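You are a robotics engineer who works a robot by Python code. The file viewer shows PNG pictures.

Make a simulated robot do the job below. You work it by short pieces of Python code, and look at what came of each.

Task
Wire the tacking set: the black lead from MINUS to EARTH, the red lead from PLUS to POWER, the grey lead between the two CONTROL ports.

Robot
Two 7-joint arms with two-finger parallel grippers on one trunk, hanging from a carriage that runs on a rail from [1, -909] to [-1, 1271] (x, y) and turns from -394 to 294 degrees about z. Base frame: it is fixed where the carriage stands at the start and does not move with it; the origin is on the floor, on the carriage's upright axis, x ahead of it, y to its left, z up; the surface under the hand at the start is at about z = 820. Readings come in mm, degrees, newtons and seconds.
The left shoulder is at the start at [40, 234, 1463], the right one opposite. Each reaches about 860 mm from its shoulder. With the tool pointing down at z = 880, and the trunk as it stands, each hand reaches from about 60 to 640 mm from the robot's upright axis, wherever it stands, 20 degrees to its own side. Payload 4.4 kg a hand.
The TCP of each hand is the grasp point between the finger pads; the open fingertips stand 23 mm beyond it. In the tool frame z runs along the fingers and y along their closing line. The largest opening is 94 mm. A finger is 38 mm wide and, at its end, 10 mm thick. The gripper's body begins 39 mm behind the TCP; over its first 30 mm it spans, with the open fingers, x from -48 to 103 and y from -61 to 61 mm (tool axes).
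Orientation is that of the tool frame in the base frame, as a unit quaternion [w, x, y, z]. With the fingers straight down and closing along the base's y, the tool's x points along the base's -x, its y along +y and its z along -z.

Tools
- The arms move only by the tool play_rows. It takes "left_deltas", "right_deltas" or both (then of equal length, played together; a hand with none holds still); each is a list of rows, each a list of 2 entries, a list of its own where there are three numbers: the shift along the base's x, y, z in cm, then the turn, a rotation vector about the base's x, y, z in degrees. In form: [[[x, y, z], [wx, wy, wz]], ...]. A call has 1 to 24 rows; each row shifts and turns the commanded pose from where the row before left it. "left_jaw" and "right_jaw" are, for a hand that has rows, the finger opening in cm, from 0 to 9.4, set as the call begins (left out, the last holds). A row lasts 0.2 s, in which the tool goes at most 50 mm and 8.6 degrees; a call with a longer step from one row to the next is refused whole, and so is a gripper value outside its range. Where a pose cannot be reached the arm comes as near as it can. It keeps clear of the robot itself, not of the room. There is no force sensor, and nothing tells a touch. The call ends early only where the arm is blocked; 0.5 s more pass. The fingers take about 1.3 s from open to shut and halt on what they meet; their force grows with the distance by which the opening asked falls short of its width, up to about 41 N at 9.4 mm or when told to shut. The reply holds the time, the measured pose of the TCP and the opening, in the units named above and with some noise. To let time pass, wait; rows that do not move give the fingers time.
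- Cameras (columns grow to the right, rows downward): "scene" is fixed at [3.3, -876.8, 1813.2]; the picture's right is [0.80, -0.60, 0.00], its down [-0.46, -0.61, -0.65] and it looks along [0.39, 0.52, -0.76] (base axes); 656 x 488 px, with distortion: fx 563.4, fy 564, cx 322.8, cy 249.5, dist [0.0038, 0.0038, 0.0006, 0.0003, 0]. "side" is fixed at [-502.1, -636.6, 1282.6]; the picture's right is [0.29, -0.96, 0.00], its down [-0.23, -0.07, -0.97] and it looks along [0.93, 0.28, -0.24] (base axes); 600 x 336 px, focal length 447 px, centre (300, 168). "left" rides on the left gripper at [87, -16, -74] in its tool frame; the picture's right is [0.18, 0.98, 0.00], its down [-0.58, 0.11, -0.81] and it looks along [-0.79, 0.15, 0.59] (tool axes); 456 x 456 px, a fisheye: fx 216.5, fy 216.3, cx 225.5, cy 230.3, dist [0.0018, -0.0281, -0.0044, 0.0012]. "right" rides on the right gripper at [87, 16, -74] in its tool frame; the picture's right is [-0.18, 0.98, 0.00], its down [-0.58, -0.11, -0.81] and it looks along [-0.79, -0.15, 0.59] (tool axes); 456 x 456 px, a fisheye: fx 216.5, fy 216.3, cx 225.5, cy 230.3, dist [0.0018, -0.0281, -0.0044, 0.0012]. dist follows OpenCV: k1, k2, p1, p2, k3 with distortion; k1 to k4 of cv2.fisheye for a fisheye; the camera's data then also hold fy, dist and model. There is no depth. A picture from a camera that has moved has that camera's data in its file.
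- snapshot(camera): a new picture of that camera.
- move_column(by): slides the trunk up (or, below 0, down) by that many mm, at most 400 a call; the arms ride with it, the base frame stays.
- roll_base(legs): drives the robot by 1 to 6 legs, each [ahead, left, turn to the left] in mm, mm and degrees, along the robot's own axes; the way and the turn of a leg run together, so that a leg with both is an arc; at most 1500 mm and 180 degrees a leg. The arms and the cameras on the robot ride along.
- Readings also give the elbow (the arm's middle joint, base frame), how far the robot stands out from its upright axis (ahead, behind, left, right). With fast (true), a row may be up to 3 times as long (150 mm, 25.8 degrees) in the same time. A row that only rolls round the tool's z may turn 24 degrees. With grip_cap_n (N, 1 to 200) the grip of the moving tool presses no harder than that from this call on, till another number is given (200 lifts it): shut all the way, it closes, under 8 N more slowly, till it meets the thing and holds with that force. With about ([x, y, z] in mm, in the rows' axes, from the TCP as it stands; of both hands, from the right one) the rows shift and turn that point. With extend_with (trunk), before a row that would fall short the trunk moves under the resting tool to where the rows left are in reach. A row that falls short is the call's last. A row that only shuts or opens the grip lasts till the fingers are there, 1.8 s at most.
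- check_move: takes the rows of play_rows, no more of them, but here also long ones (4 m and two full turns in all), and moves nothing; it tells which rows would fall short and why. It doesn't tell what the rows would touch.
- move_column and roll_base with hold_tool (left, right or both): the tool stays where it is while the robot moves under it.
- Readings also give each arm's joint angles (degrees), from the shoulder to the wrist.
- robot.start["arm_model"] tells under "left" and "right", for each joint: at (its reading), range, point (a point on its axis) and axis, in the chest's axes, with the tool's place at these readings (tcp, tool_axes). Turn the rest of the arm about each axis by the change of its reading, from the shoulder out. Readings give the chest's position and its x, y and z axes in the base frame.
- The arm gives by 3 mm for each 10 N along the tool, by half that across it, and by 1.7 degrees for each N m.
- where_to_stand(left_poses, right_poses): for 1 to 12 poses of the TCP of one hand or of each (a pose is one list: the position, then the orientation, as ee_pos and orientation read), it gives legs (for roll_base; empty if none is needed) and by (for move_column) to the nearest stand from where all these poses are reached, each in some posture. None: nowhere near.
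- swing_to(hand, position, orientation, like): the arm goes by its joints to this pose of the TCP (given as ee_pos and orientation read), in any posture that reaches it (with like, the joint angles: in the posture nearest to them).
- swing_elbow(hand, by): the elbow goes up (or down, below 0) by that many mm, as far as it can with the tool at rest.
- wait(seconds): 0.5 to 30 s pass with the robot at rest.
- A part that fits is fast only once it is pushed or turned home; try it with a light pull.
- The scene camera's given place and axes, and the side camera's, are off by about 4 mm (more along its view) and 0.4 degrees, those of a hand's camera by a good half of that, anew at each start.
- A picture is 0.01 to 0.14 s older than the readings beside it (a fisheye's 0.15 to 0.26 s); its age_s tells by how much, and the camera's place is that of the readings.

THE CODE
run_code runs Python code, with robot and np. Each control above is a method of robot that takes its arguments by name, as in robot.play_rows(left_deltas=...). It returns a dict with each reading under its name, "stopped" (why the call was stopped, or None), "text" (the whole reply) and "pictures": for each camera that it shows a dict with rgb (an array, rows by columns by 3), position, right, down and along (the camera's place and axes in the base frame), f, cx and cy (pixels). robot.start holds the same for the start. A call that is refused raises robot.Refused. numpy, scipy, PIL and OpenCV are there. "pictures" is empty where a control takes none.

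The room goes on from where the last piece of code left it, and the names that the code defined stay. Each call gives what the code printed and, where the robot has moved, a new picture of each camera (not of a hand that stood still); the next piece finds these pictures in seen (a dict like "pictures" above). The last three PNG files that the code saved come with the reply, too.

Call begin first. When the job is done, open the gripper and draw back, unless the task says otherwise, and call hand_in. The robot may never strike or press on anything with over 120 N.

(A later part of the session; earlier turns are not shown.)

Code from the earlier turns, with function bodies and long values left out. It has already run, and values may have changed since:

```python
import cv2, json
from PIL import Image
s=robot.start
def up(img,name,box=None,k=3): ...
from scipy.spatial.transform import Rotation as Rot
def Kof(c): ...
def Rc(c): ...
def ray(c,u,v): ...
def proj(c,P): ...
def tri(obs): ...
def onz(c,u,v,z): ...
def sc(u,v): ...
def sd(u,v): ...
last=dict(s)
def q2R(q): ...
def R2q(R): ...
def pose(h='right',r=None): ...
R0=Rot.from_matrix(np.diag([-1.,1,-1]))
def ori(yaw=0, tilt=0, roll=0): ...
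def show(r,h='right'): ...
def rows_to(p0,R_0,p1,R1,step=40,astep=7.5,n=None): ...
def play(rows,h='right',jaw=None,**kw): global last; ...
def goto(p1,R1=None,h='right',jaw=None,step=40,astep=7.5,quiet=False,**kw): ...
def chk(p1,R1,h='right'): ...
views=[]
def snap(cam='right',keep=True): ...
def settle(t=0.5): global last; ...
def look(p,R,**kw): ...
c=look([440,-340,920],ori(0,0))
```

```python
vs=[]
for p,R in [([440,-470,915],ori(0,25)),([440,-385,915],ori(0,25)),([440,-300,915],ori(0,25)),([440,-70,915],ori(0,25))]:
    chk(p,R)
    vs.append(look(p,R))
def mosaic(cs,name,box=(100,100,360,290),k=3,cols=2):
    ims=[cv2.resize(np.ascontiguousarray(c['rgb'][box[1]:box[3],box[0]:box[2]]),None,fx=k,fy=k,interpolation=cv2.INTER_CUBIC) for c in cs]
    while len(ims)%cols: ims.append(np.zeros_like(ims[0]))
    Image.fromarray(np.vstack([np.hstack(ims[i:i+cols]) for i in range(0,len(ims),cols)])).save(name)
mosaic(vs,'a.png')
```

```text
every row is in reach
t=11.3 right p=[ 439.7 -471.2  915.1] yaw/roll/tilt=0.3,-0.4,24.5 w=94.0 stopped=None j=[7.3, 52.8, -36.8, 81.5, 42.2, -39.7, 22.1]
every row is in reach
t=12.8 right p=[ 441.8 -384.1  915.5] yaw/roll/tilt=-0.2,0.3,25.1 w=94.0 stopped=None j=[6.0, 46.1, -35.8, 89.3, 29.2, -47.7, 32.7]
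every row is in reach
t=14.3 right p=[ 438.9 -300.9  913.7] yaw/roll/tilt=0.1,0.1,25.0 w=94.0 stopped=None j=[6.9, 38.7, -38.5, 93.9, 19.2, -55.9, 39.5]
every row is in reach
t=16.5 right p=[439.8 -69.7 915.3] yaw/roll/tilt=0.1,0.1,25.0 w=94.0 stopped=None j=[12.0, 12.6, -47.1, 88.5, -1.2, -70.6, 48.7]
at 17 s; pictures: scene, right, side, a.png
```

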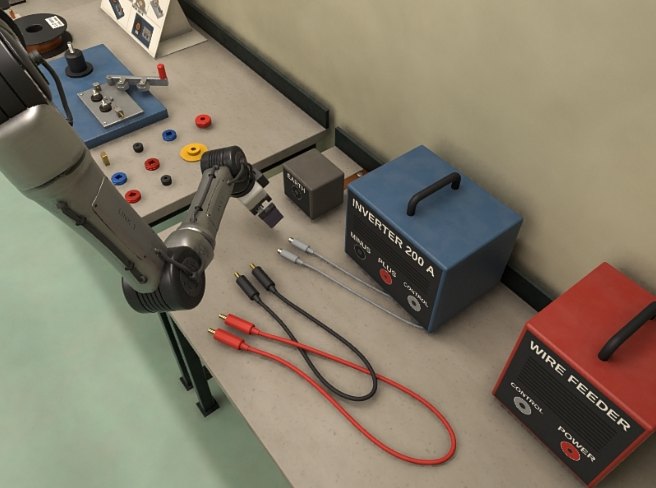

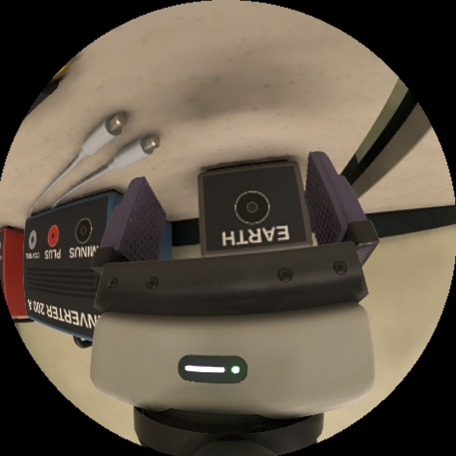

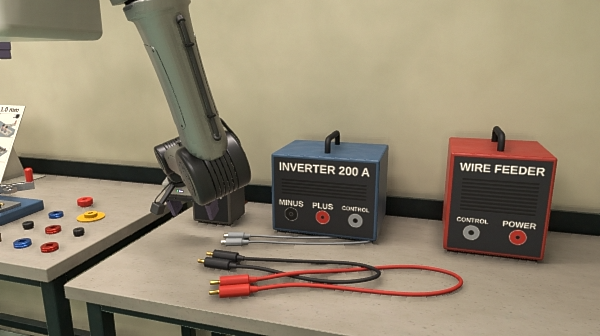

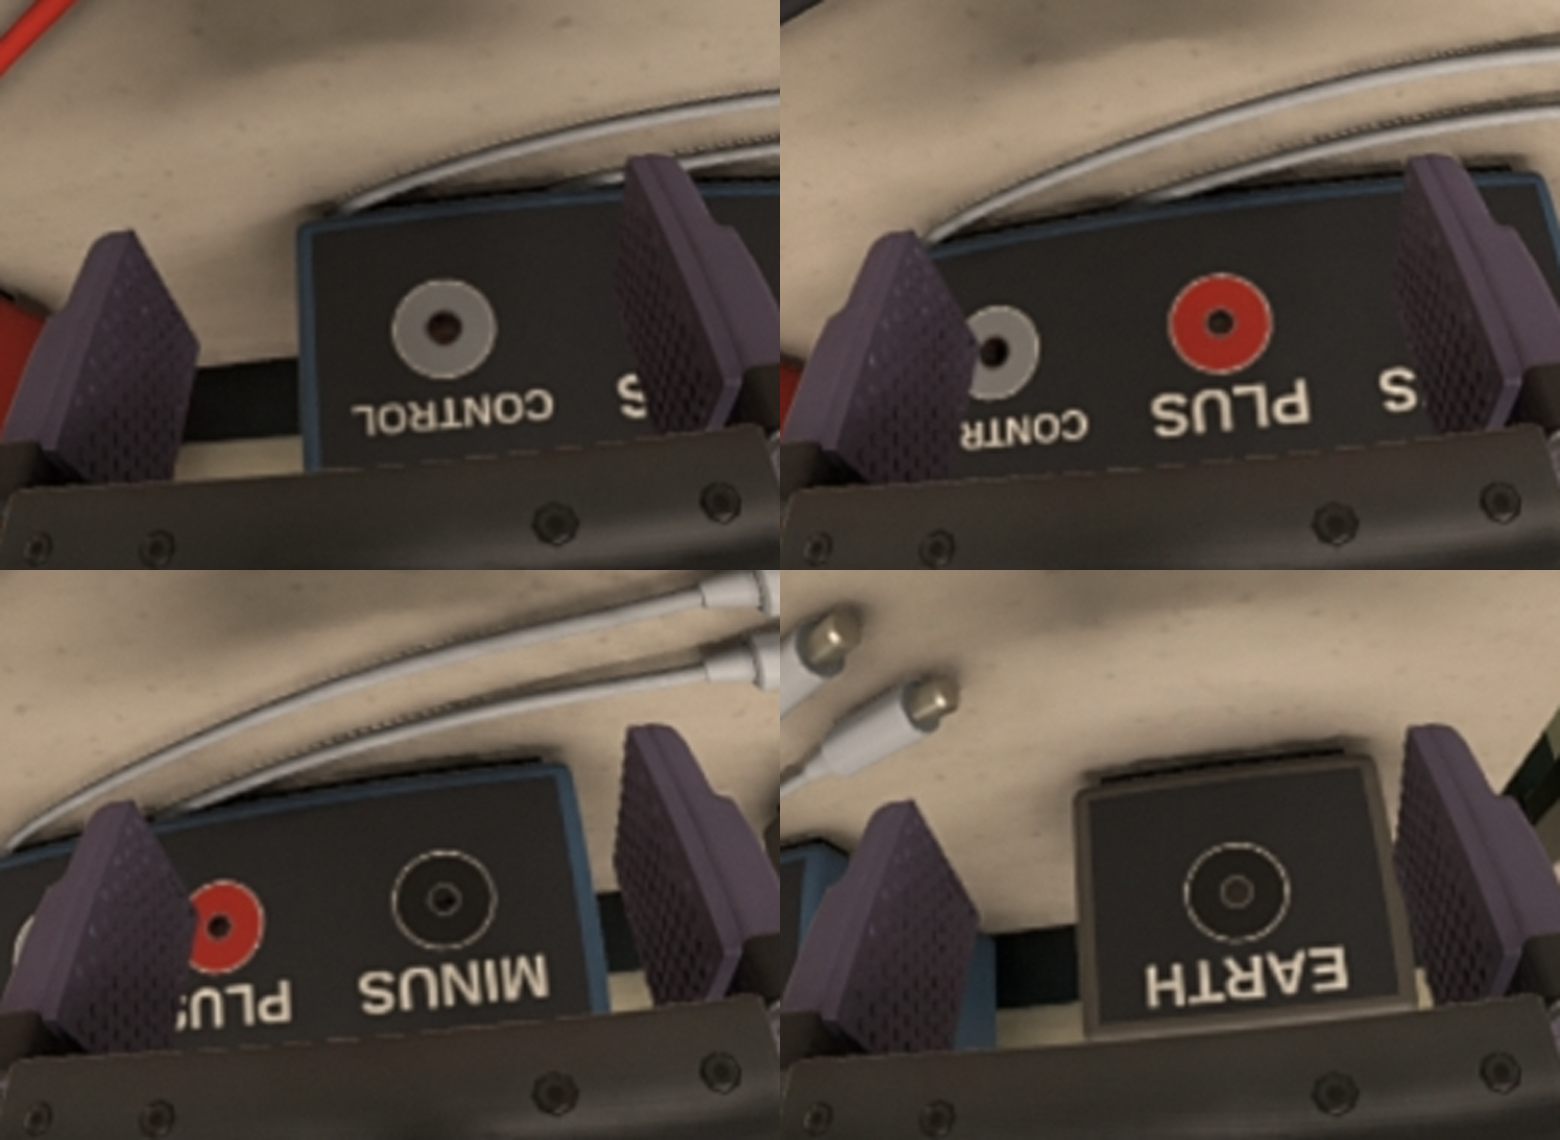

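```python
vs=[]
for p,R in [([400,-200,960],ori(-40,20)),([380,-340,1000],ori(0,25,-20)),([400,-340,960],ori(0,25,25)),([420,-400,940],ori(40,20)),([380,-300,940],ori(60,20)),([400,-200,920],ori(95,10))]:
    chk(p,R)
    vs.append(look(p,R))
mosaic(vs,'a.png',(0,0,456,330),1.3,3)
```

```text
every row is in reach
t=18.7 right p=[ 401.2 -198.7  959.9] yaw/roll/tilt=-39.9,-0.1,20.2 w=94.0 stopped=None j=[1.7, 17.3, -29.7, 104.6, -3.3, -90.9, 71.0]
every row is in reach
t=21.0 right p=[ 378.6 -340.7 1000.3] yaw/roll/tilt=-0.2,-20.0,24.8 w=94.0 stopped=None j=[-1.4, 46.0, -34.2, 115.7, 4.2, -80.0, 41.7]
every row is in reach
t=23.3 right p=[ 401.8 -341.6  960.1] yaw/roll/tilt=-0.2,24.9,25.1 w=94.0 stopped=None j=[-2.6, 52.3, -30.1, 99.7, 57.7, -37.7, 25.2]
every row is in reach
t=25.6 right p=[ 419.9 -397.8  938.1] yaw/roll/tilt=40.1,-0.1,20.1 w=94.0 stopped=None j=[11.6, 56.5, -44.3, 90.0, 60.4, -45.5, -19.1]
every row is in reach
t=27.1 right p=[ 380.2 -300.7  940.8] yaw/roll/tilt=59.8,-0.2,20.0 w=94.0 stopped=None j=[12.0, 53.5, -50.3, 100.6, 53.7, -50.4, -24.5]
every row is in reach
t=29.0 right p=[ 400.7 -198.7  921.4] yaw/roll/tilt=95.2,0.4,9.8 w=94.0 stopped=None j=[26.4, 38.9, -64.1, 93.3, 49.9, -67.7, -48.0]
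at 29 s; pictures: scene, right, side, a.png
```

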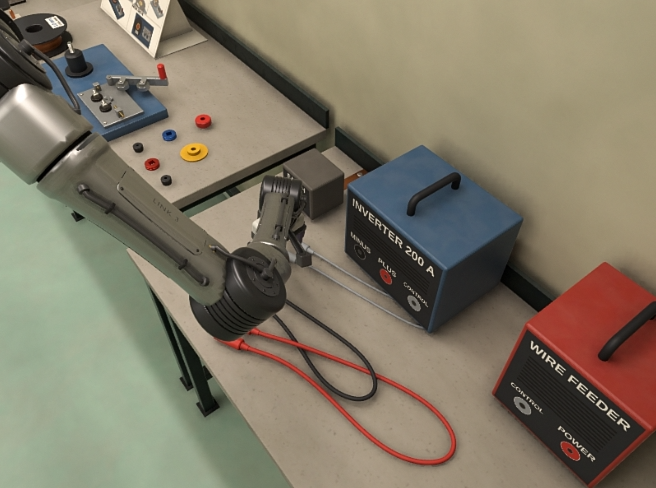

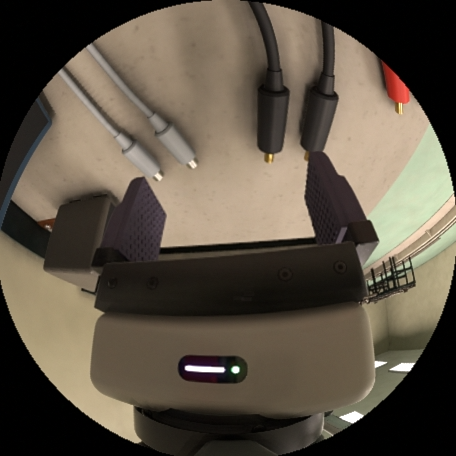

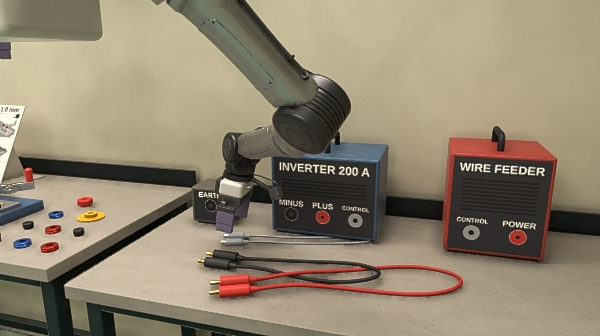

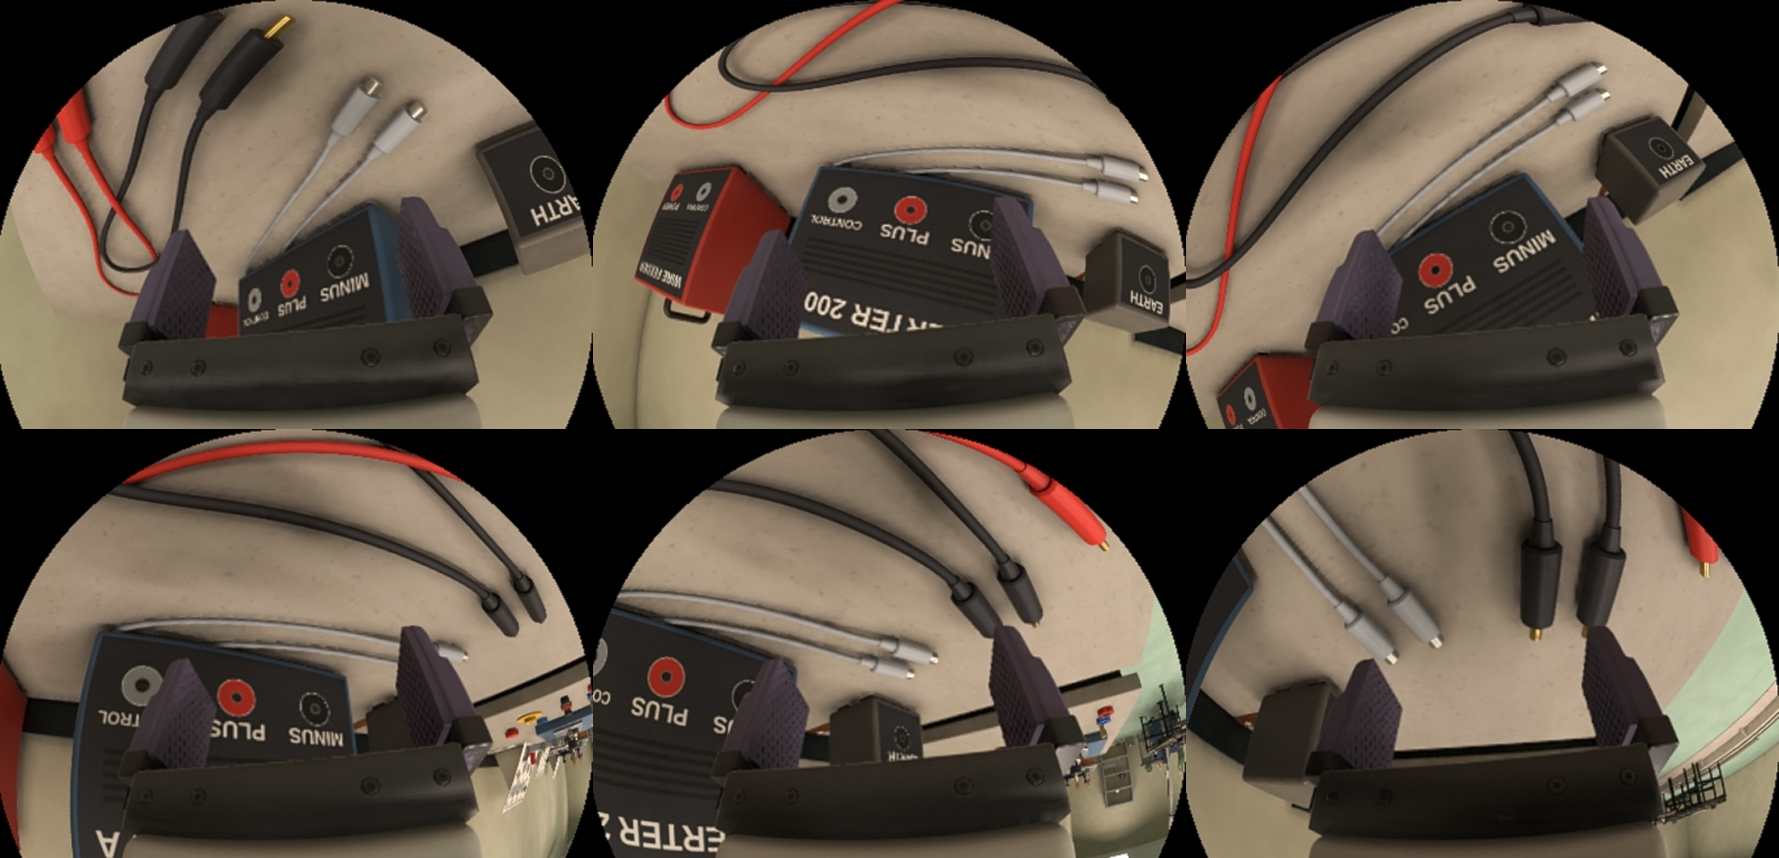

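```python
from scipy.optimize import least_squares
from scipy import ndimage as ndi
def rect(c,C,ex,ey,half,res=4):
    hx,hy=(half,half) if np.isscalar(half) else half
    a=np.arange(-hx*res,hx*res+1)/res; b=np.arange(-hy*res,hy*res+1)/res
    A,B=np.meshgrid(a,b)
    P=np.asarray(C,float)+A[...,None]*np.asarray(ex,float)+B[...,None]*np.asarray(ey,float)
    uv=proj(c,P.reshape(-1,3)).reshape(A.shape+(2,)).astype(np.float32)
    return cv2.remap(c['rgb'],uv[...,0],uv[...,1],cv2.INTER_CUBIC)
sock={'earth':np.array([533,-69,882.]),'minus':np.array([535,-299,882.]),'plus':np.array([535,-382,882.]),'ctlI':np.array([535,-466,882.])}
rowsI=[]
for k,P in sock.items():
    rowsI.append(np.hstack([rect(c,P,[0,-1,0],[0,0,-1],35,2) for c in views]))
Image.fromarray(np.vstack(rowsI)).save('a.png')
# nominal mount
for c in views[:4]:
    p,R=c['ee']; print(R.inv().apply(c['position']-p),np.round(R.inv().apply(Rc(c)),4).tolist())
```

```text
[ 86.9  16.5 -73.3] [[-0.1838, 0.983, 0.0016], [-0.5831, -0.1077, -0.8051], [-0.7913, -0.1488, 0.593]]
[ 87.7  16.6 -74.3] [[-0.1849, 0.9828, 0.0022], [-0.5824, -0.1078, -0.8057], [-0.7916, -0.1502, 0.5923]]
[ 88.   15.6 -74. ] [[-0.1836, 0.983, 0.0004], [-0.5816, -0.1083, -0.8061], [-0.7924, -0.1483, 0.5917]]
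[ 88.1  16.3 -74. ] [[-0.1828, 0.9831, 0.0015], [-0.5785, -0.1063, -0.8088], [-0.7949, -0.1487, 0.5882]]
at 29 s; pictures: a.png
```

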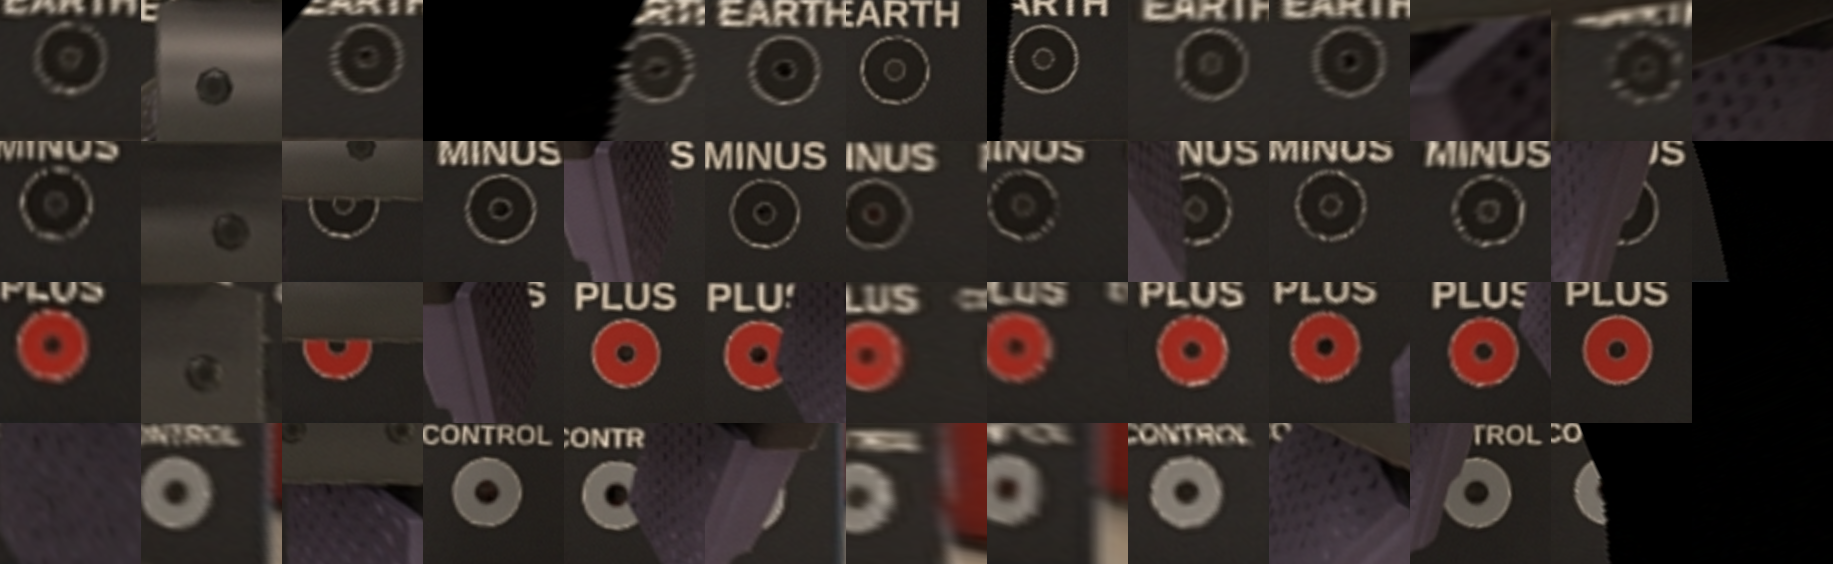

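```python
np.set_printoptions(precision=2,suppress=True)
def ringfit(c,P,rmin=12,rmax=20.5,search=18,res=4,ex=(0,-1,0),ey=(0,0,-1)):
    H=search+22
    im=rect(c,P,ex,ey,H,res).astype(np.float32)
    g=im.sum(2)/3+ (im[...,0]-im[...,1])*0.5
    g=ndi.gaussian_filter(g,1.0)
    rr=np.arange(rmin,rmax,0.35); th=np.linspace(0,2*np.pi,72,endpoint=False)
    X=rr[:,None]*np.cos(th);Y=rr[:,None]*np.sin(th)
    def score(d):
        v=ndi.map_coordinates(g,[(Y+d[1]+H)*res,(X+d[0]+H)*res],order=1)
        return np.mean(np.diff(v.mean(1))**2)
    best=max(((score((a,b)),a,b) for a in np.arange(-search,search+.1,1.) for b in np.arange(-min(search,8),min(search,8)+.1,1.)))
    from scipy.optimize import minimize
    r=minimize(lambda d:-score(d),[best[1],best[2]],method='Nelder-Mead',options=dict(xatol=.01,fatol=1e-4,initial_simplex=np.array([[0,0],[.5,0],[0,.5]])+best[1:]))
    Q=np.asarray(P,float)+r.x[0]*np.array(ex)+r.x[1]*np.array(ey)
    return Q,proj(c,Q),-r.fun
use={'earth':[0,2,5,6,7,8,9,11],'minus':[0,3,5,6,7,9,10],'plus':[0,4,6,7,8,9,10,11],'ctlI':[1,3,8]}
obs=[]
for k,ii in use.items():
    for i in ii:
        Q,uv,sco=ringfit(views[i],sock[k],search=16 if k=='earth' else 28)
        obs.append((k,i,uv)); print(k,i,Q,uv,round(sco,1))
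for k in use: print(k,*tri([(views[i],*uv) for kk,i,uv in obs if kk==k]))
r=robot.snapshot(camera='right'); print(r.keys(), r['text'])
```

```text
earth 0 [533.   -69.12 888.32] [383.06 201.26] 13.5
earth 2 [533.   -76.51 888.35] [439.2  224.59] 19.4
earth 5 [533.   -73.75 882.3 ] [419.34 194.55] 30.4
earth 6 [533.   -58.3  882.21] [251.7  206.71] 54.9
earth 7 [533.  -62.2 887.8] [421.29 133.16] 89.1
earth 8 [533.   -75.71 885.26] [426.39 214.61] 19.4
earth 9 [533.   -73.99 886.49] [365.34 113.4 ] 17.6
earth 11 [533.   -81.07 883.28] [237.57 237.36] 4.7
minus 0 [ 535.   -291.9   886.05] [250.48 214.37] 23.3
minus 3 [ 535.   -302.73  883.26] [386.55 197.51] 50.4
minus 5 [ 535.   -293.77  881.03] [247.38 209.24] 43.2
minus 6 [ 535.   -277.94  880.75] [ 82.87 230.13] 20.8
minus 7 [ 535.   -281.55  885.37] [260.8  200.65] 17.6
minus 9 [ 535.   -294.59  885.09] [247.33 174.13] 32.9
minus 10 [ 535.   -303.13  882.42] [241.96 214.95] 28.7
plus 0 [ 535.   -372.94  885.7 ] [197.56 220.54] 27.8
plus 4 [ 535.   -377.73  881.49] [246.18 207.06] 53.7
plus 6 [ 535.   -356.97  880.32] [ 52.56 235.41] 25.3
plus 7 [ 535.   -361.05  884.7 ] [222.46 217.79] 20.8
plus 8 [ 535.   -378.98  882.93] [243.87 160.91] 42.0
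plus 9 [ 535.   -374.98  884.85] [191.42 207.3 ] 37.7
plus 10 [ 535.   -383.64  882.36] [181.66 206.01] 43.8
plus 11 [ 535.   -380.02  883.3 ] [ 55.86 189.98] 57.5
ctlI 1 [ 535.   -448.04  882.4 ] [ 80.49 287.78] 23.4
ctlI 3 [ 535.   -462.81  882.7 ] [247.41 208.84] 39.1
ctlI 8 [ 535.   -459.93  882.68] [191.31 153.15] 34.6
earth [547.97 -58.4  878.14] [2.19 2.38 0.3  0.53 1.44 3.06 1.88 2.14]
minus [ 548.35 -292.8   877.37] [2.03 1.77 1.53 0.84 0.72 1.79 1.16]
plus [ 549.37 -378.86  876.31] [2.38 0.87 0.69 0.65 3.32 2.54 0.47 1.07]
ctlI [ 546.73 -463.96  877.88] [1.22 1.37 2.07]
dict_keys(['stopped', 'text', 'taken', 'pictures']) taken
at 29 s; pictures: none, as the robot has not moved
```

```python
ps=[];cs=[]
for i in range(6):
    settle(); p,R=pose(); c=snap(keep=False)
    print(p,(R*R0.inv()).as_euler('ZXY',degrees=True),c['position'],R.inv().apply(c['position']-p), (Rot.from_matrix(Rc(c))*R).as_rotvec(degrees=True))
def corr(c,m):
    d=dict(c); M=Rc(c)
    d['position']=c['position']+M.T@m[:3]
    M2=Rot.from_rotvec(m[3:6],degrees=True).as_matrix()@M
    d['right'],d['down'],d['along']=M2
    return d
keys=list(sock)
def res(x):
    m=x[:6];P=x[6:18].reshape(4,3);V=x[18:].reshape(-1,6)
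    out=[m[:3]/2.5,m[3:]/0.3,(V[:,:3]/0.3).ravel(),(V[:,3:]/0.08).ravel()]
    for k,i,uv in obs:
        out.append((proj(corr(views[i],m+V[i]),P[keys.index(k)])-uv)/0.25)
    return np.concatenate(out)
x0=np.r_[np.zeros(6),np.array([sock[k] for k in keys]).ravel(),np.zeros(6*len(views))]
sol=least_squares(res,x0)
cov=np.linalg.inv(sol.jac.T@sol.jac); sd_=np.sqrt(np.diag(cov))
print(sol.cost,sol.x[:6],sd_[:6]);print(sol.x[6:18].reshape(4,3),sd_[6:18]);print(sol.x[18:].reshape(-1,6)); print(sol.fun[-2*len(obs):]*.25)
```

```text
[ 400.7 -198.7  921.4] [95.24  0.44 -9.84] [ 393.6 -300.1  978.7] [ 89.08  16.78 -73.48] [ 38.7   46.8  -92.24]
[ 400.7 -198.8  921.4] [95.24  0.44 -9.84] [ 393.6 -300.1  978.7] [ 88.98  16.77 -73.47] [ 38.7   46.8  -92.24]
[ 400.7 -198.8  921.4] [95.24  0.44 -9.84] [ 393.6 -300.1  978.7] [ 88.98  16.77 -73.47] [ 38.7   46.8  -92.23]
[ 400.7 -198.7  921.4] [95.24  0.44 -9.84] [ 393.6 -300.1  978.7] [ 89.08  16.78 -73.48] [ 38.7   46.8  -92.23]
[ 400.7 -198.7  921.4] [95.24  0.44 -9.84] [ 393.6 -300.1  978.7] [ 89.08  16.78 -73.48] [ 38.7   46.8  -92.23]
[ 400.7 -198.7  921.4] [95.24  0.44 -9.84] [ 393.6 -300.1  978.7] [ 89.08  16.78 -73.48] [ 38.7   46.8  -92.23]
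21.501339000509965 [ 0.18  3.24 -0.14  0.43  0.29  0.08] [0.6  0.88 0.54 0.09 0.12 0.08]
[[ 550.13  -60.46  882.23]
 [ 548.88 -295.36  882.49]
 [ 548.6  -380.1   882.34]
 [ 548.58 -464.94  882.75]] [0.84 0.62 0.88 0.51 0.62 0.85 0.63 0.54 0.88 1.22 0.66 0.9 ]
[[-0.23  0.26 -0.15  0.09  0.07 -0.07]
 [-0.05 -0.12  0.   -0.04  0.02 -0.04]
 [-0.09 -0.09  0.15 -0.02  0.08  0.03]
 [-0.09 -0.33  0.02 -0.08  0.03  0.07]
 [-0.08  0.05  0.01  0.01  0.02  0.  ]
 [ 0.21  0.19  0.15  0.06 -0.01 -0.01]
 [-0.1   0.18 -0.01  0.06  0.03  0.05]
 [-0.04 -0.04  0.04 -0.01  0.01  0.01]
 [ 0.38  0.17  0.    0.07 -0.16 -0.05]
 [ 0.06 -0.24 -0.12 -0.1  -0.05  0.01]
 [-0.    0.12  0.03  0.04  0.    0.01]
 [ 0.04 -0.11 -0.12 -0.04 -0.02 -0.01]
 [-0.    0.   -0.   -0.   -0.    0.  ]]
[ 0.32  0.22 -0.24 -0.08 -0.24  0.03 -0.06  0.02 -0.04 -0.    0.04  0.03
  0.1  -0.14  0.18 -0.06 -0.18  0.06 -0.08 -0.23  0.24  0.13 -0.03  0.09
 -0.08  0.    0.04 -0.06 -0.06 -0.   -0.29  0.01 -0.06  0.04  0.    0.07
  0.07 -0.03  0.35 -0.02 -0.01 -0.09  0.05  0.1  -0.13 -0.07 -0.05 -0.14
 -0.01 -0.03  0.02  0.18]
at 32 s; pictures: scene, side
```

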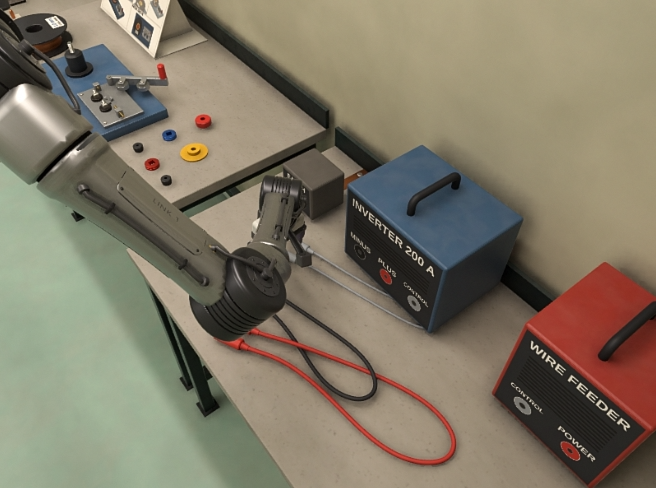

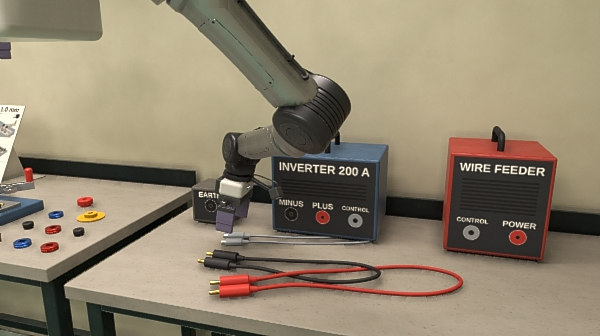

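```python
M0=sol.x[:6].copy()
offs=np.array([c['ee'][1].inv().apply(c['position']-c['ee'][0]) for c in views]); print(offs, offs.mean(0),offs.std(0))
Rm=Rot.concatenate([(Rot.from_matrix(Rc(c))*c['ee'][1]) for c in views]); Rmm=Rm.mean(); print((Rm*Rmm.inv()).as_rotvec(degrees=True), Rmm.as_matrix().round(4).tolist())
tmm=offs.mean(0)
def from_ee(c,p,R):
    d=dict(c); d['position']=p+R.apply(tmm); d['right'],d['down'],d['along']=(Rmm*R.inv()).as_matrix(); return d
vb=[from_ee(c,*c['ee']) for c in views]
va=views; views=vb; s2=least_squares(res,x0); views=va
print(s2.cost,s2.x[:18])
cv=[corr(c,M0) for c in views]
ims=[rect(cv[i],[390,-200,832],[0,-1,0],[-1,0,0],(80,115),4) for i in (1,7,12)]
Image.fromarray(np.hstack(ims)).save('a.png')
```

```text
[[ 86.89  16.53 -73.27]
 [ 87.69  16.62 -74.28]
 [ 87.98  15.62 -73.98]
 [ 88.09  16.29 -73.98]
 [ 87.86  15.4  -72.6 ]
 [ 88.49  15.31 -74.03]
 [ 86.58  15.11 -72.92]
 [ 87.35  14.4  -73.93]
 [ 87.92  13.25 -71.67]
 [ 87.67  16.39 -73.54]
 [ 89.71  16.03 -75.07]
 [ 88.01  16.26 -73.64]
 [ 89.08  16.68 -73.48]] [ 87.95  15.68 -73.57] [0.79 0.96 0.81]
[[-0.12 -0.01  0.03]
 [-0.07  0.06  0.02]
 [-0.02 -0.06 -0.02]
 [ 0.23 -0.06  0.06]
 [ 0.08 -0.05 -0.09]
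 [-0.06  0.04  0.07]
 [ 0.03  0.08  0.02]
 [-0.1  -0.01  0.05]
 [ 0.06  0.18 -0.02]
 [-0.02 -0.   -0.03]
 [-0.02 -0.11 -0.18]
 [ 0.06 -0.04  0.02]
 [-0.05 -0.03  0.08]] [[-0.1842, 0.9829, 0.0013], [-0.5814, -0.1079, -0.8064], [-0.7925, -0.1493, 0.5914]]
13.49078448421285 [  -0.27    1.44    1.01    0.37    0.15    0.17  550.48  -59.3   879.5
  550.12 -294.95  879.79  549.58 -379.63  880.04  550.18 -465.22  879.76]
at 32 s; pictures: a.png
```

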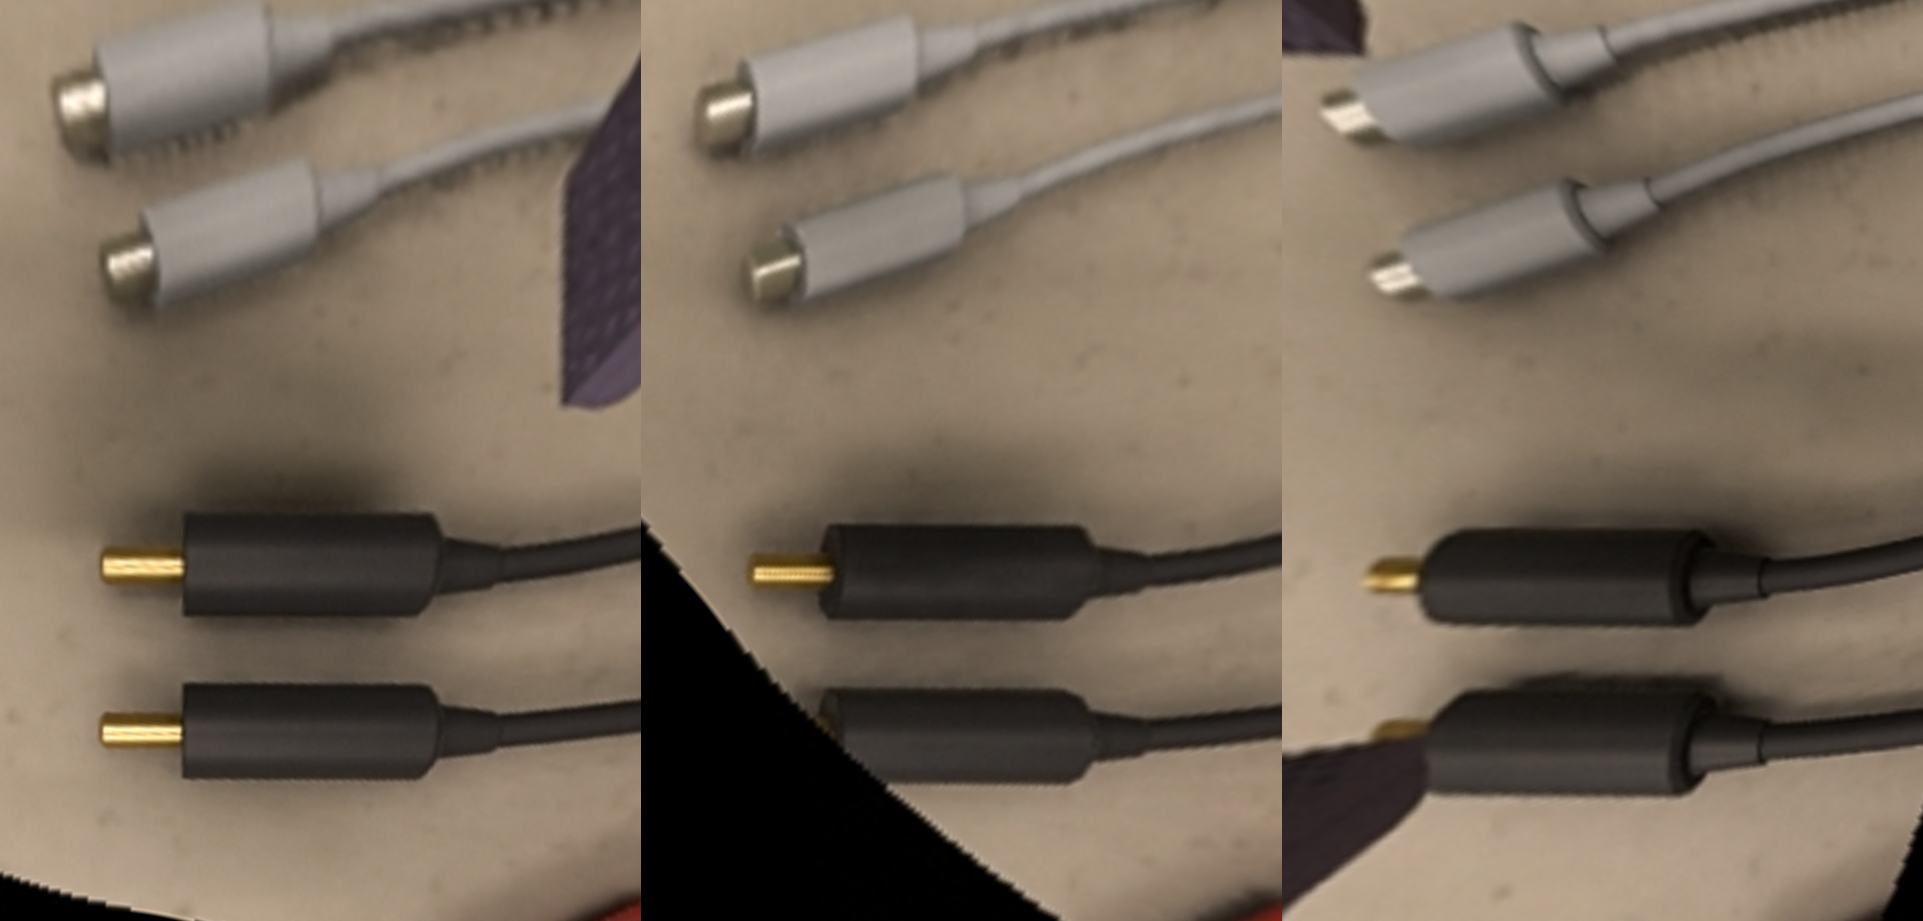

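```python
def res2(x):
    m=x[:6];P=x[6:18].reshape(4,3);V=x[18:].reshape(-1,6)
    out=[m[:3]/2.5,m[3:]/0.3,(V[:,:3]/0.12).ravel(),(V[:,3:]/0.05).ravel()]
    for k,i,uv in obs:
        out.append((proj(corr(vb[i],m+V[i]),P[keys.index(k)])-uv)/0.2)
    return np.concatenate(out)
s3=least_squares(res2,s2.x); print(s3.cost,s3.x[:18], np.sqrt(np.diag(np.linalg.inv(s3.jac.T@s3.jac)))[:18])
M0=s3.x[:6].copy()
for k,P in zip(keys,s3.x[6:18].reshape(4,3)): sock[k]=P
def cam(c): return corr(from_ee(c,*c['ee']),M0)
def toolcam(c): return corr(from_ee(c,np.zeros(3),Rot.identity()),M0)
cv=[cam(c) for c in views]
def grid(im,C,half,res,labx,laby,step=10):
    # labx/laby: functions from patch coordinate to label value
    im=im.copy(); hx,hy=(half,half) if np.isscalar(half) else half
    ov=im.copy()
    for a in range(-int(hx//step)*step,int(hx)+1,step):
        x=int(round((a+hx)*res)); cv2.line(ov,(x,0),(x,im.shape[0]),(0,255,255) if a else (0,255,0),1)
    for b in range(-int(hy//step)*step,int(hy)+1,step):
        y=int(round((b+hy)*res)); cv2.line(ov,(0,y),(im.shape[1],y),(0,255,255) if b else (0,255,0),1)
    im=cv2.addWeighted(im,.7,ov,.3,0)
    for a in range(-int(hx//step)*step,int(hx)+1,step):
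        if (a//step)%2==0: cv2.putText(im,f"{labx(a):.0f}",(int((a+hx)*res)-14,12),0,.4,(255,255,0),1)
    for b in range(-int(hy//step)*step,int(hy)+1,step):
        if (b//step)%2==0: cv2.putText(im,f"{laby(b):.0f}",(1,int((b+hy)*res)+4),0,.4,(255,255,0),1)
    return im
def top(c,C,half,res=4,step=10):
    return grid(rect(c,C,[0,-1,0],[-1,0,0],half,res),C,half,res,lambda a:C[1]-a,lambda b:C[0]-b,step)
ims=[top(cv[i],[400,-200,831],(75,110),4) for i in (1,7,12)]
Image.fromarray(np.hstack(ims)).save('a.png')
# gripper in the tool frame
tc=toolcam(views[1]); im=cv2.resize(views[1]['rgb'],None,fx=4,fy=4,interpolation=cv2.INTER_CUBIC)
for y in (-47,47):
    L=np.array([[19,y,-20],[19,y,23],[-19,y,23],[-19,y,-20]],float)
    for a,b in zip(L[:-1],L[1:]):
        uv=proj(tc,np.linspace(a,b,10)); cv2.polylines(im,[np.round((uv+.5)*4-.5).astype(np.int32)],False,(0,255,0),1)
Image.fromarray(im[550:1150,350:1550]).save('b.png')
```

```text
29.622897730086127 [  -0.41    1.27    1.06    0.41    0.17    0.17  550.6   -59.49  879.35
  550.16 -295.22  879.71  549.52 -379.83  880.03  550.11 -465.45  879.79] [0.43 0.61 0.35 0.07 0.08 0.05 0.57 0.4  0.58 0.33 0.41 0.57 0.42 0.35
 0.59 0.83 0.44 0.6 ]
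at 32 s; pictures: a.png, b.png
```

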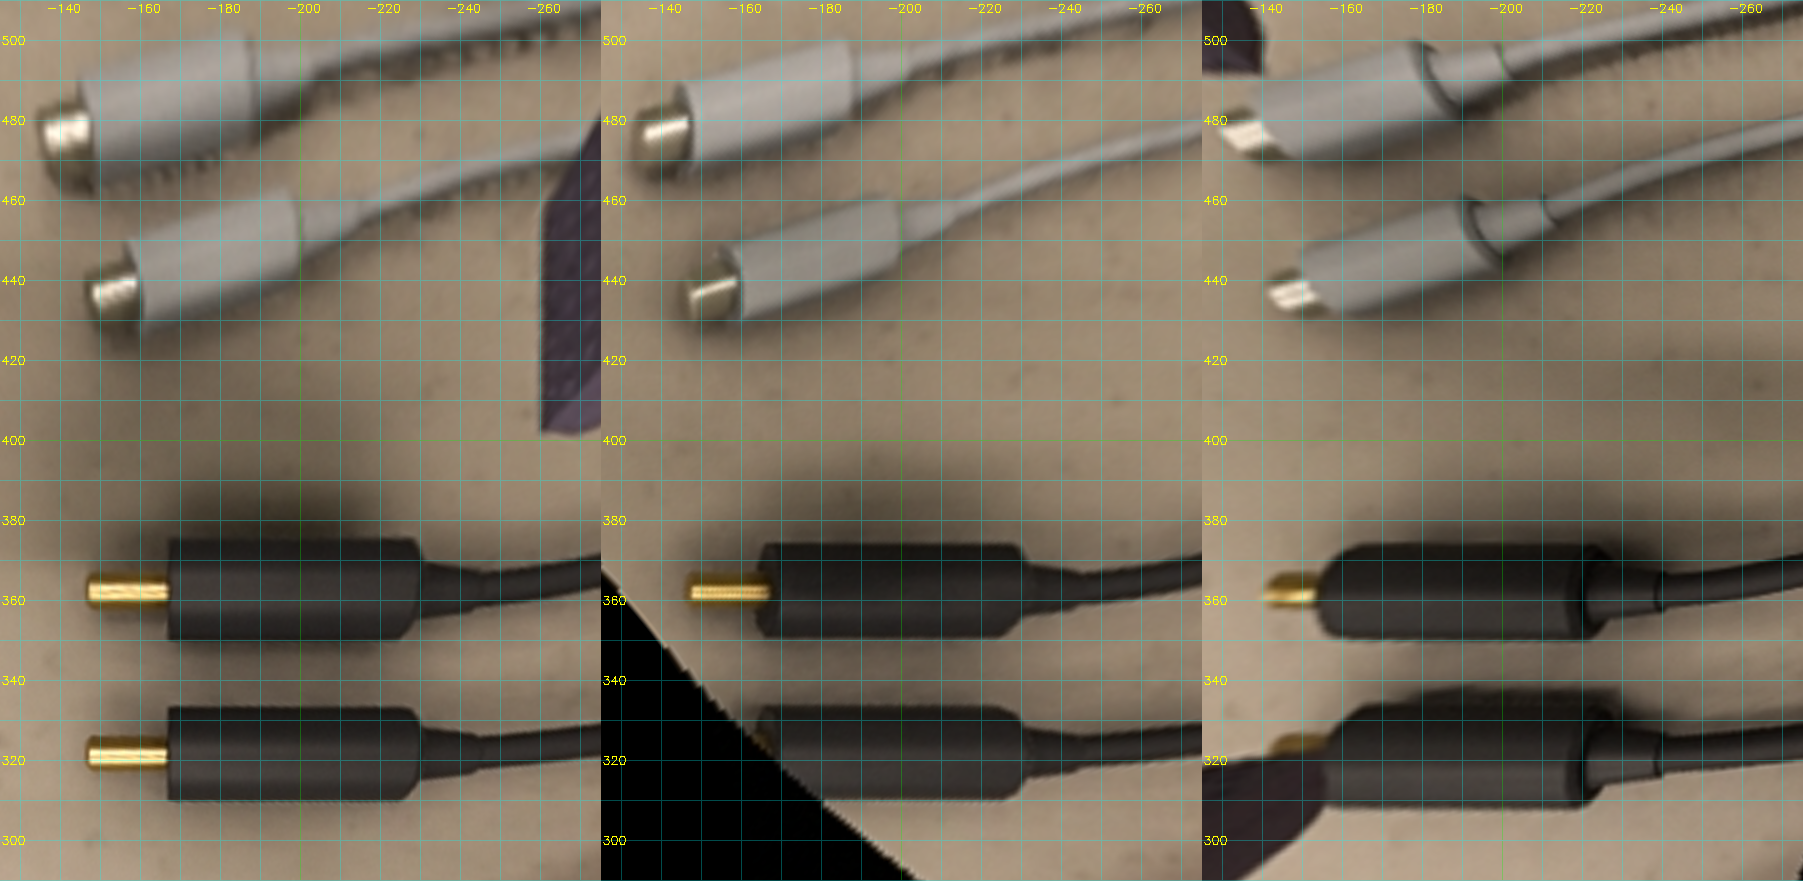

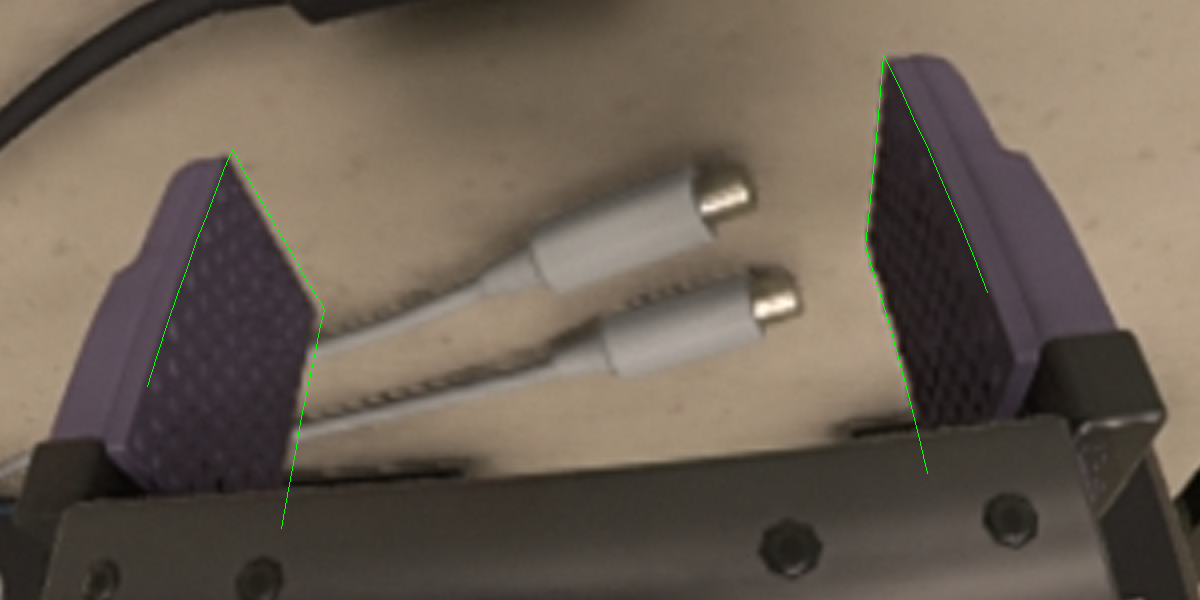

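```python
def fine(p,R,tol=0.5,n=3,**kw):
    goto(p,R,quiet=True,**kw)
    if last['stopped']: show(last); return last
    settle()
    for i in range(n):
        p0,R_0=pose()
        if np.linalg.norm(p0-p)<tol and np.degrees((R*R_0.inv()).magnitude())<0.3: break
        goto(p,R,quiet=True); settle()
    show(last); return last
fine([362.3,-213,885],ori(90,15),jaw=32)
c=snap(); 
Image.fromarray(top(cam(c),[350,-200,831.7],(75,60),6)).save('a.png')
up(c['rgb'],'b.png',(100,40,360,280),4)
```

```text
t=36.7 right p=[ 361.2 -211.3  886.6] yaw/roll/tilt=90.0,0.3,15.0 w=32.8 stopped=None j=[19.3, 41.4, -62.6, 92.6, 50.7, -57.8, -47.0]
at 37 s; pictures: scene, right, side, a.png, b.png
```

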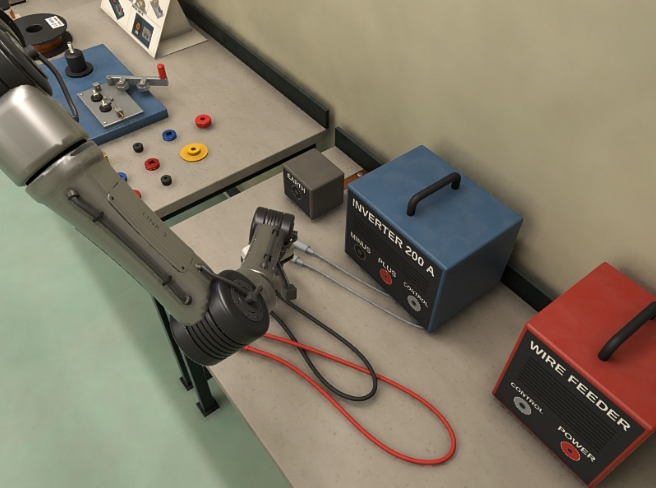

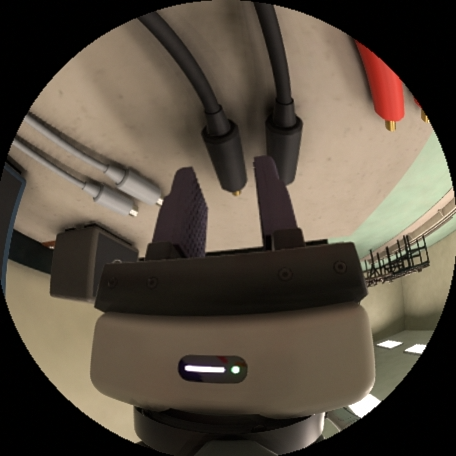

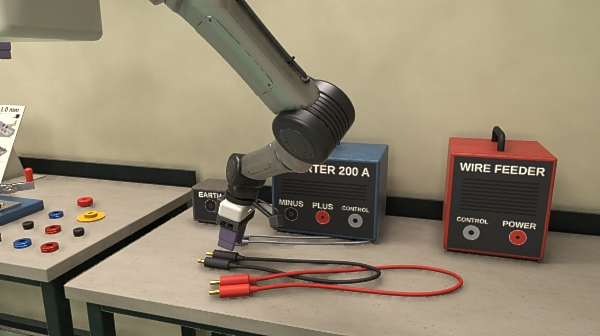

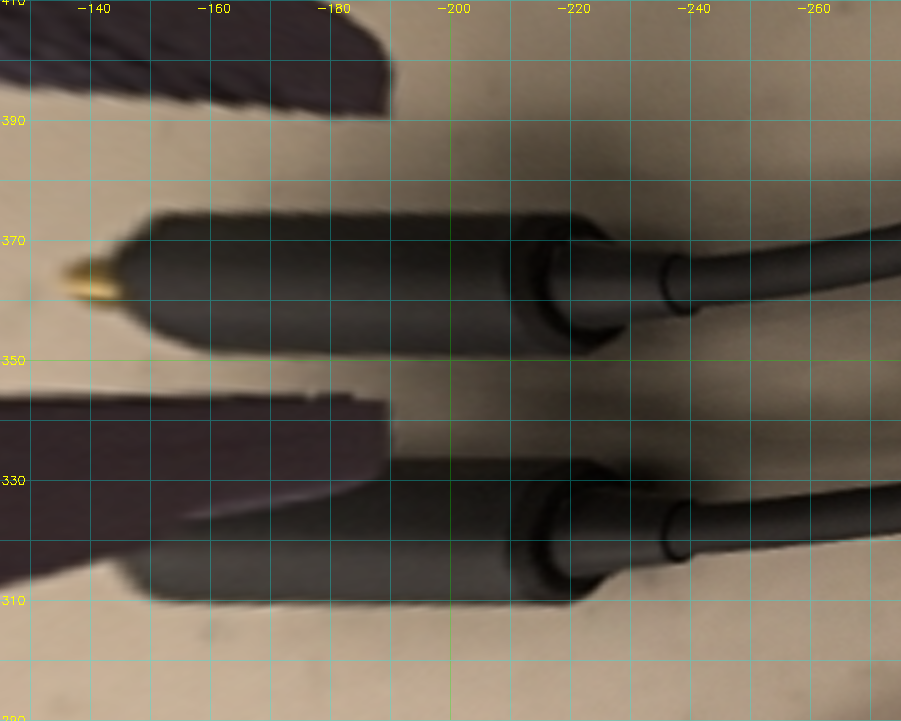

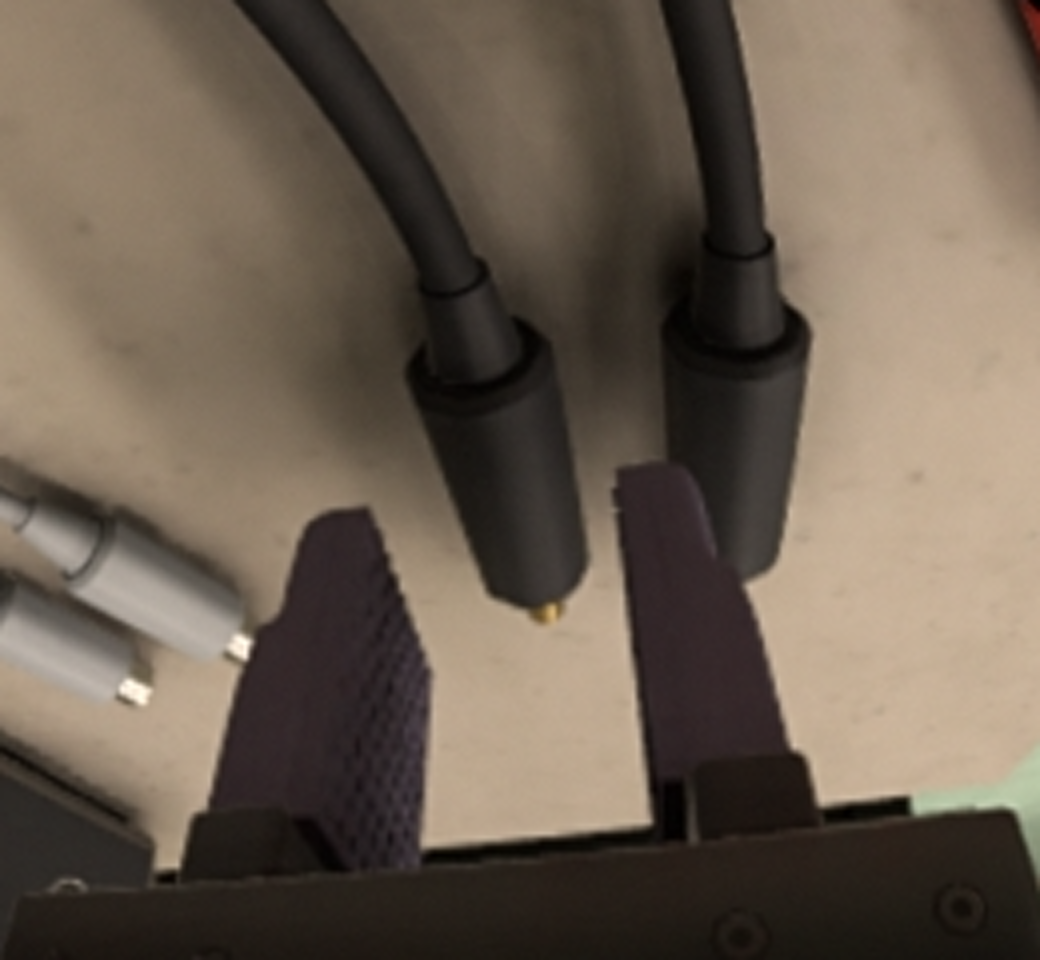

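```python
def d(dx=0,dy=0,dz=0,rv=(0,0,0),n=1,h='right',**kw):
    return play([[[dx/10/n,dy/10/n,dz/10/n],[float(x)/n for x in rv]]]*n,h,**kw)
def pp(tag=''):
    p,R=pose(); e=(R*R0.inv()).as_euler('ZXY',degrees=True)
    print(tag,last['time'],p,e*[1,1,-1],last['right_grip_width'],last['chest position'],last['stopped'])
settle(1);pp('rest')
for st in [(1,0,0),(1,0,0),(1,0,0),(-1,0,0),(-1,0,0),(0,-1,0),(0,-1,0),(0,1,0),(0,0,-1),(0,0,-1),(0,0,1),(0,0,0)]:
    d(*st); pp(str(st)); settle(); pp('   ')
```

```text
rest 37.7 [ 361.2 -211.3  886.7] [90.04  0.32 14.95] 32.8 [-0.2, -0.0, 1462.7] None
(1, 0, 0) 38.5 [ 361.7 -213.   885.4] [90.14 -0.18 15.11] 32.8 [-0.2, -0.0, 1462.7] None
    39.0 [ 361.9 -213.2  885.4] [90.15 -0.1  15.03] 32.8 [-0.2, -0.0, 1462.7] None
(1, 0, 0) 39.4 [ 361.9 -212.   885.5] [90.15 -0.1  15.03] 32.8 [-0.2, -0.0, 1462.7] None
    39.9 [ 361.9 -212.   885.5] [90.15 -0.1  15.03] 32.8 [-0.2, -0.0, 1462.7] None
(1, 0, 0) 40.6 [ 364.3 -211.8  886. ] [90.15 -0.1  15.03] 32.8 [-0.2, 0.1, 1462.7] None
    41.1 [ 364.2 -211.8  886. ] [90.15 -0.1  15.03] 32.8 [-0.2, -0.0, 1462.7] None
(-1, 0, 0) 41.5 [ 362.9 -213.2  885.3] [90.15 -0.1  15.03] 32.8 [-0.3, -0.0, 1462.7] None
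    42.0 [ 362.9 -213.1  885.3] [90.15 -0.1  15.03] 32.8 [-0.2, -0.0, 1462.7] None
(-1, 0, 0) 42.7 [ 361.6 -213.3  885.9] [90.15 -0.1  15.03] 32.8 [-0.3, -0.0, 1462.7] None
    43.2 [ 361.8 -213.4  885.8] [90.15 -0.1  15.03] 32.8 [-0.2, -0.0, 1462.7] None
(0, -1, 0) 43.6 [ 362.7 -213.5  884.5] [90.15 -0.1  15.03] 32.8 [-0.2, -0.0, 1462.7] None
    44.1 [ 362.7 -213.5  884.5] [90.15 -0.1  15.03] 32.8 [-0.2, -0.0, 1462.7] None
(0, -1, 0) 44.4 [ 361.2 -214.   884.9] [90.15 -0.1  15.03] 32.8 [-0.2, -0.0, 1462.7] None
    44.9 [ 361.2 -214.   884.9] [90.15 -0.1  15.03] 32.8 [-0.2, -0.0, 1462.7] None
(0, 1, 0) 45.2 [ 361.2 -214.   884.9] [90.15 -0.1  15.03] 32.8 [-0.2, -0.0, 1462.7] None
    45.7 [ 361.3 -214.   884.9] [90.15 -0.1  15.03] 32.8 [-0.2, -0.0, 1462.7] None
(0, 0, -1) 46.1 [ 362.  -214.8  884.5] [90.15 -0.1  15.03] 32.8 [-0.2, -0.0, 1462.7] None
    46.6 [ 361.8 -214.7  884.5] [90.15 -0.1  15.03] 32.8 [-0.2, -0.0, 1462.7] None
(0, 0, -1) 47.1 [ 362.3 -213.3  882.1] [90.15 -0.1  15.03] 32.8 [-0.2, -0.0, 1462.7] None
    47.6 [ 362.2 -213.1  882.1] [90.15 -0.1  15.03] 32.8 [-0.2, -0.0, 1462.7] None
(0, 0, 1) 48.1 [ 361.5 -213.5  883.3] [90.15 -0.1  15.03] 32.8 [-0.2, -0.0, 1462.7] None
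    48.6 [ 361.7 -213.7  883.3] [90.15 -0.1  15.03] 32.8 [-0.2, -0.0, 1462.7] None
(0, 0, 0) 48.9 [ 361.7 -213.7  883.3] [90.15 -0.1  15.03] 32.8 [-0.2, -0.0, 1462.7] None
    49.4 [ 361.7 -213.7  883.3] [90.15 -0.1  15.03] 32.8 [-0.2, -0.0, 1462.7] None
at 49 s; pictures: scene, side
```

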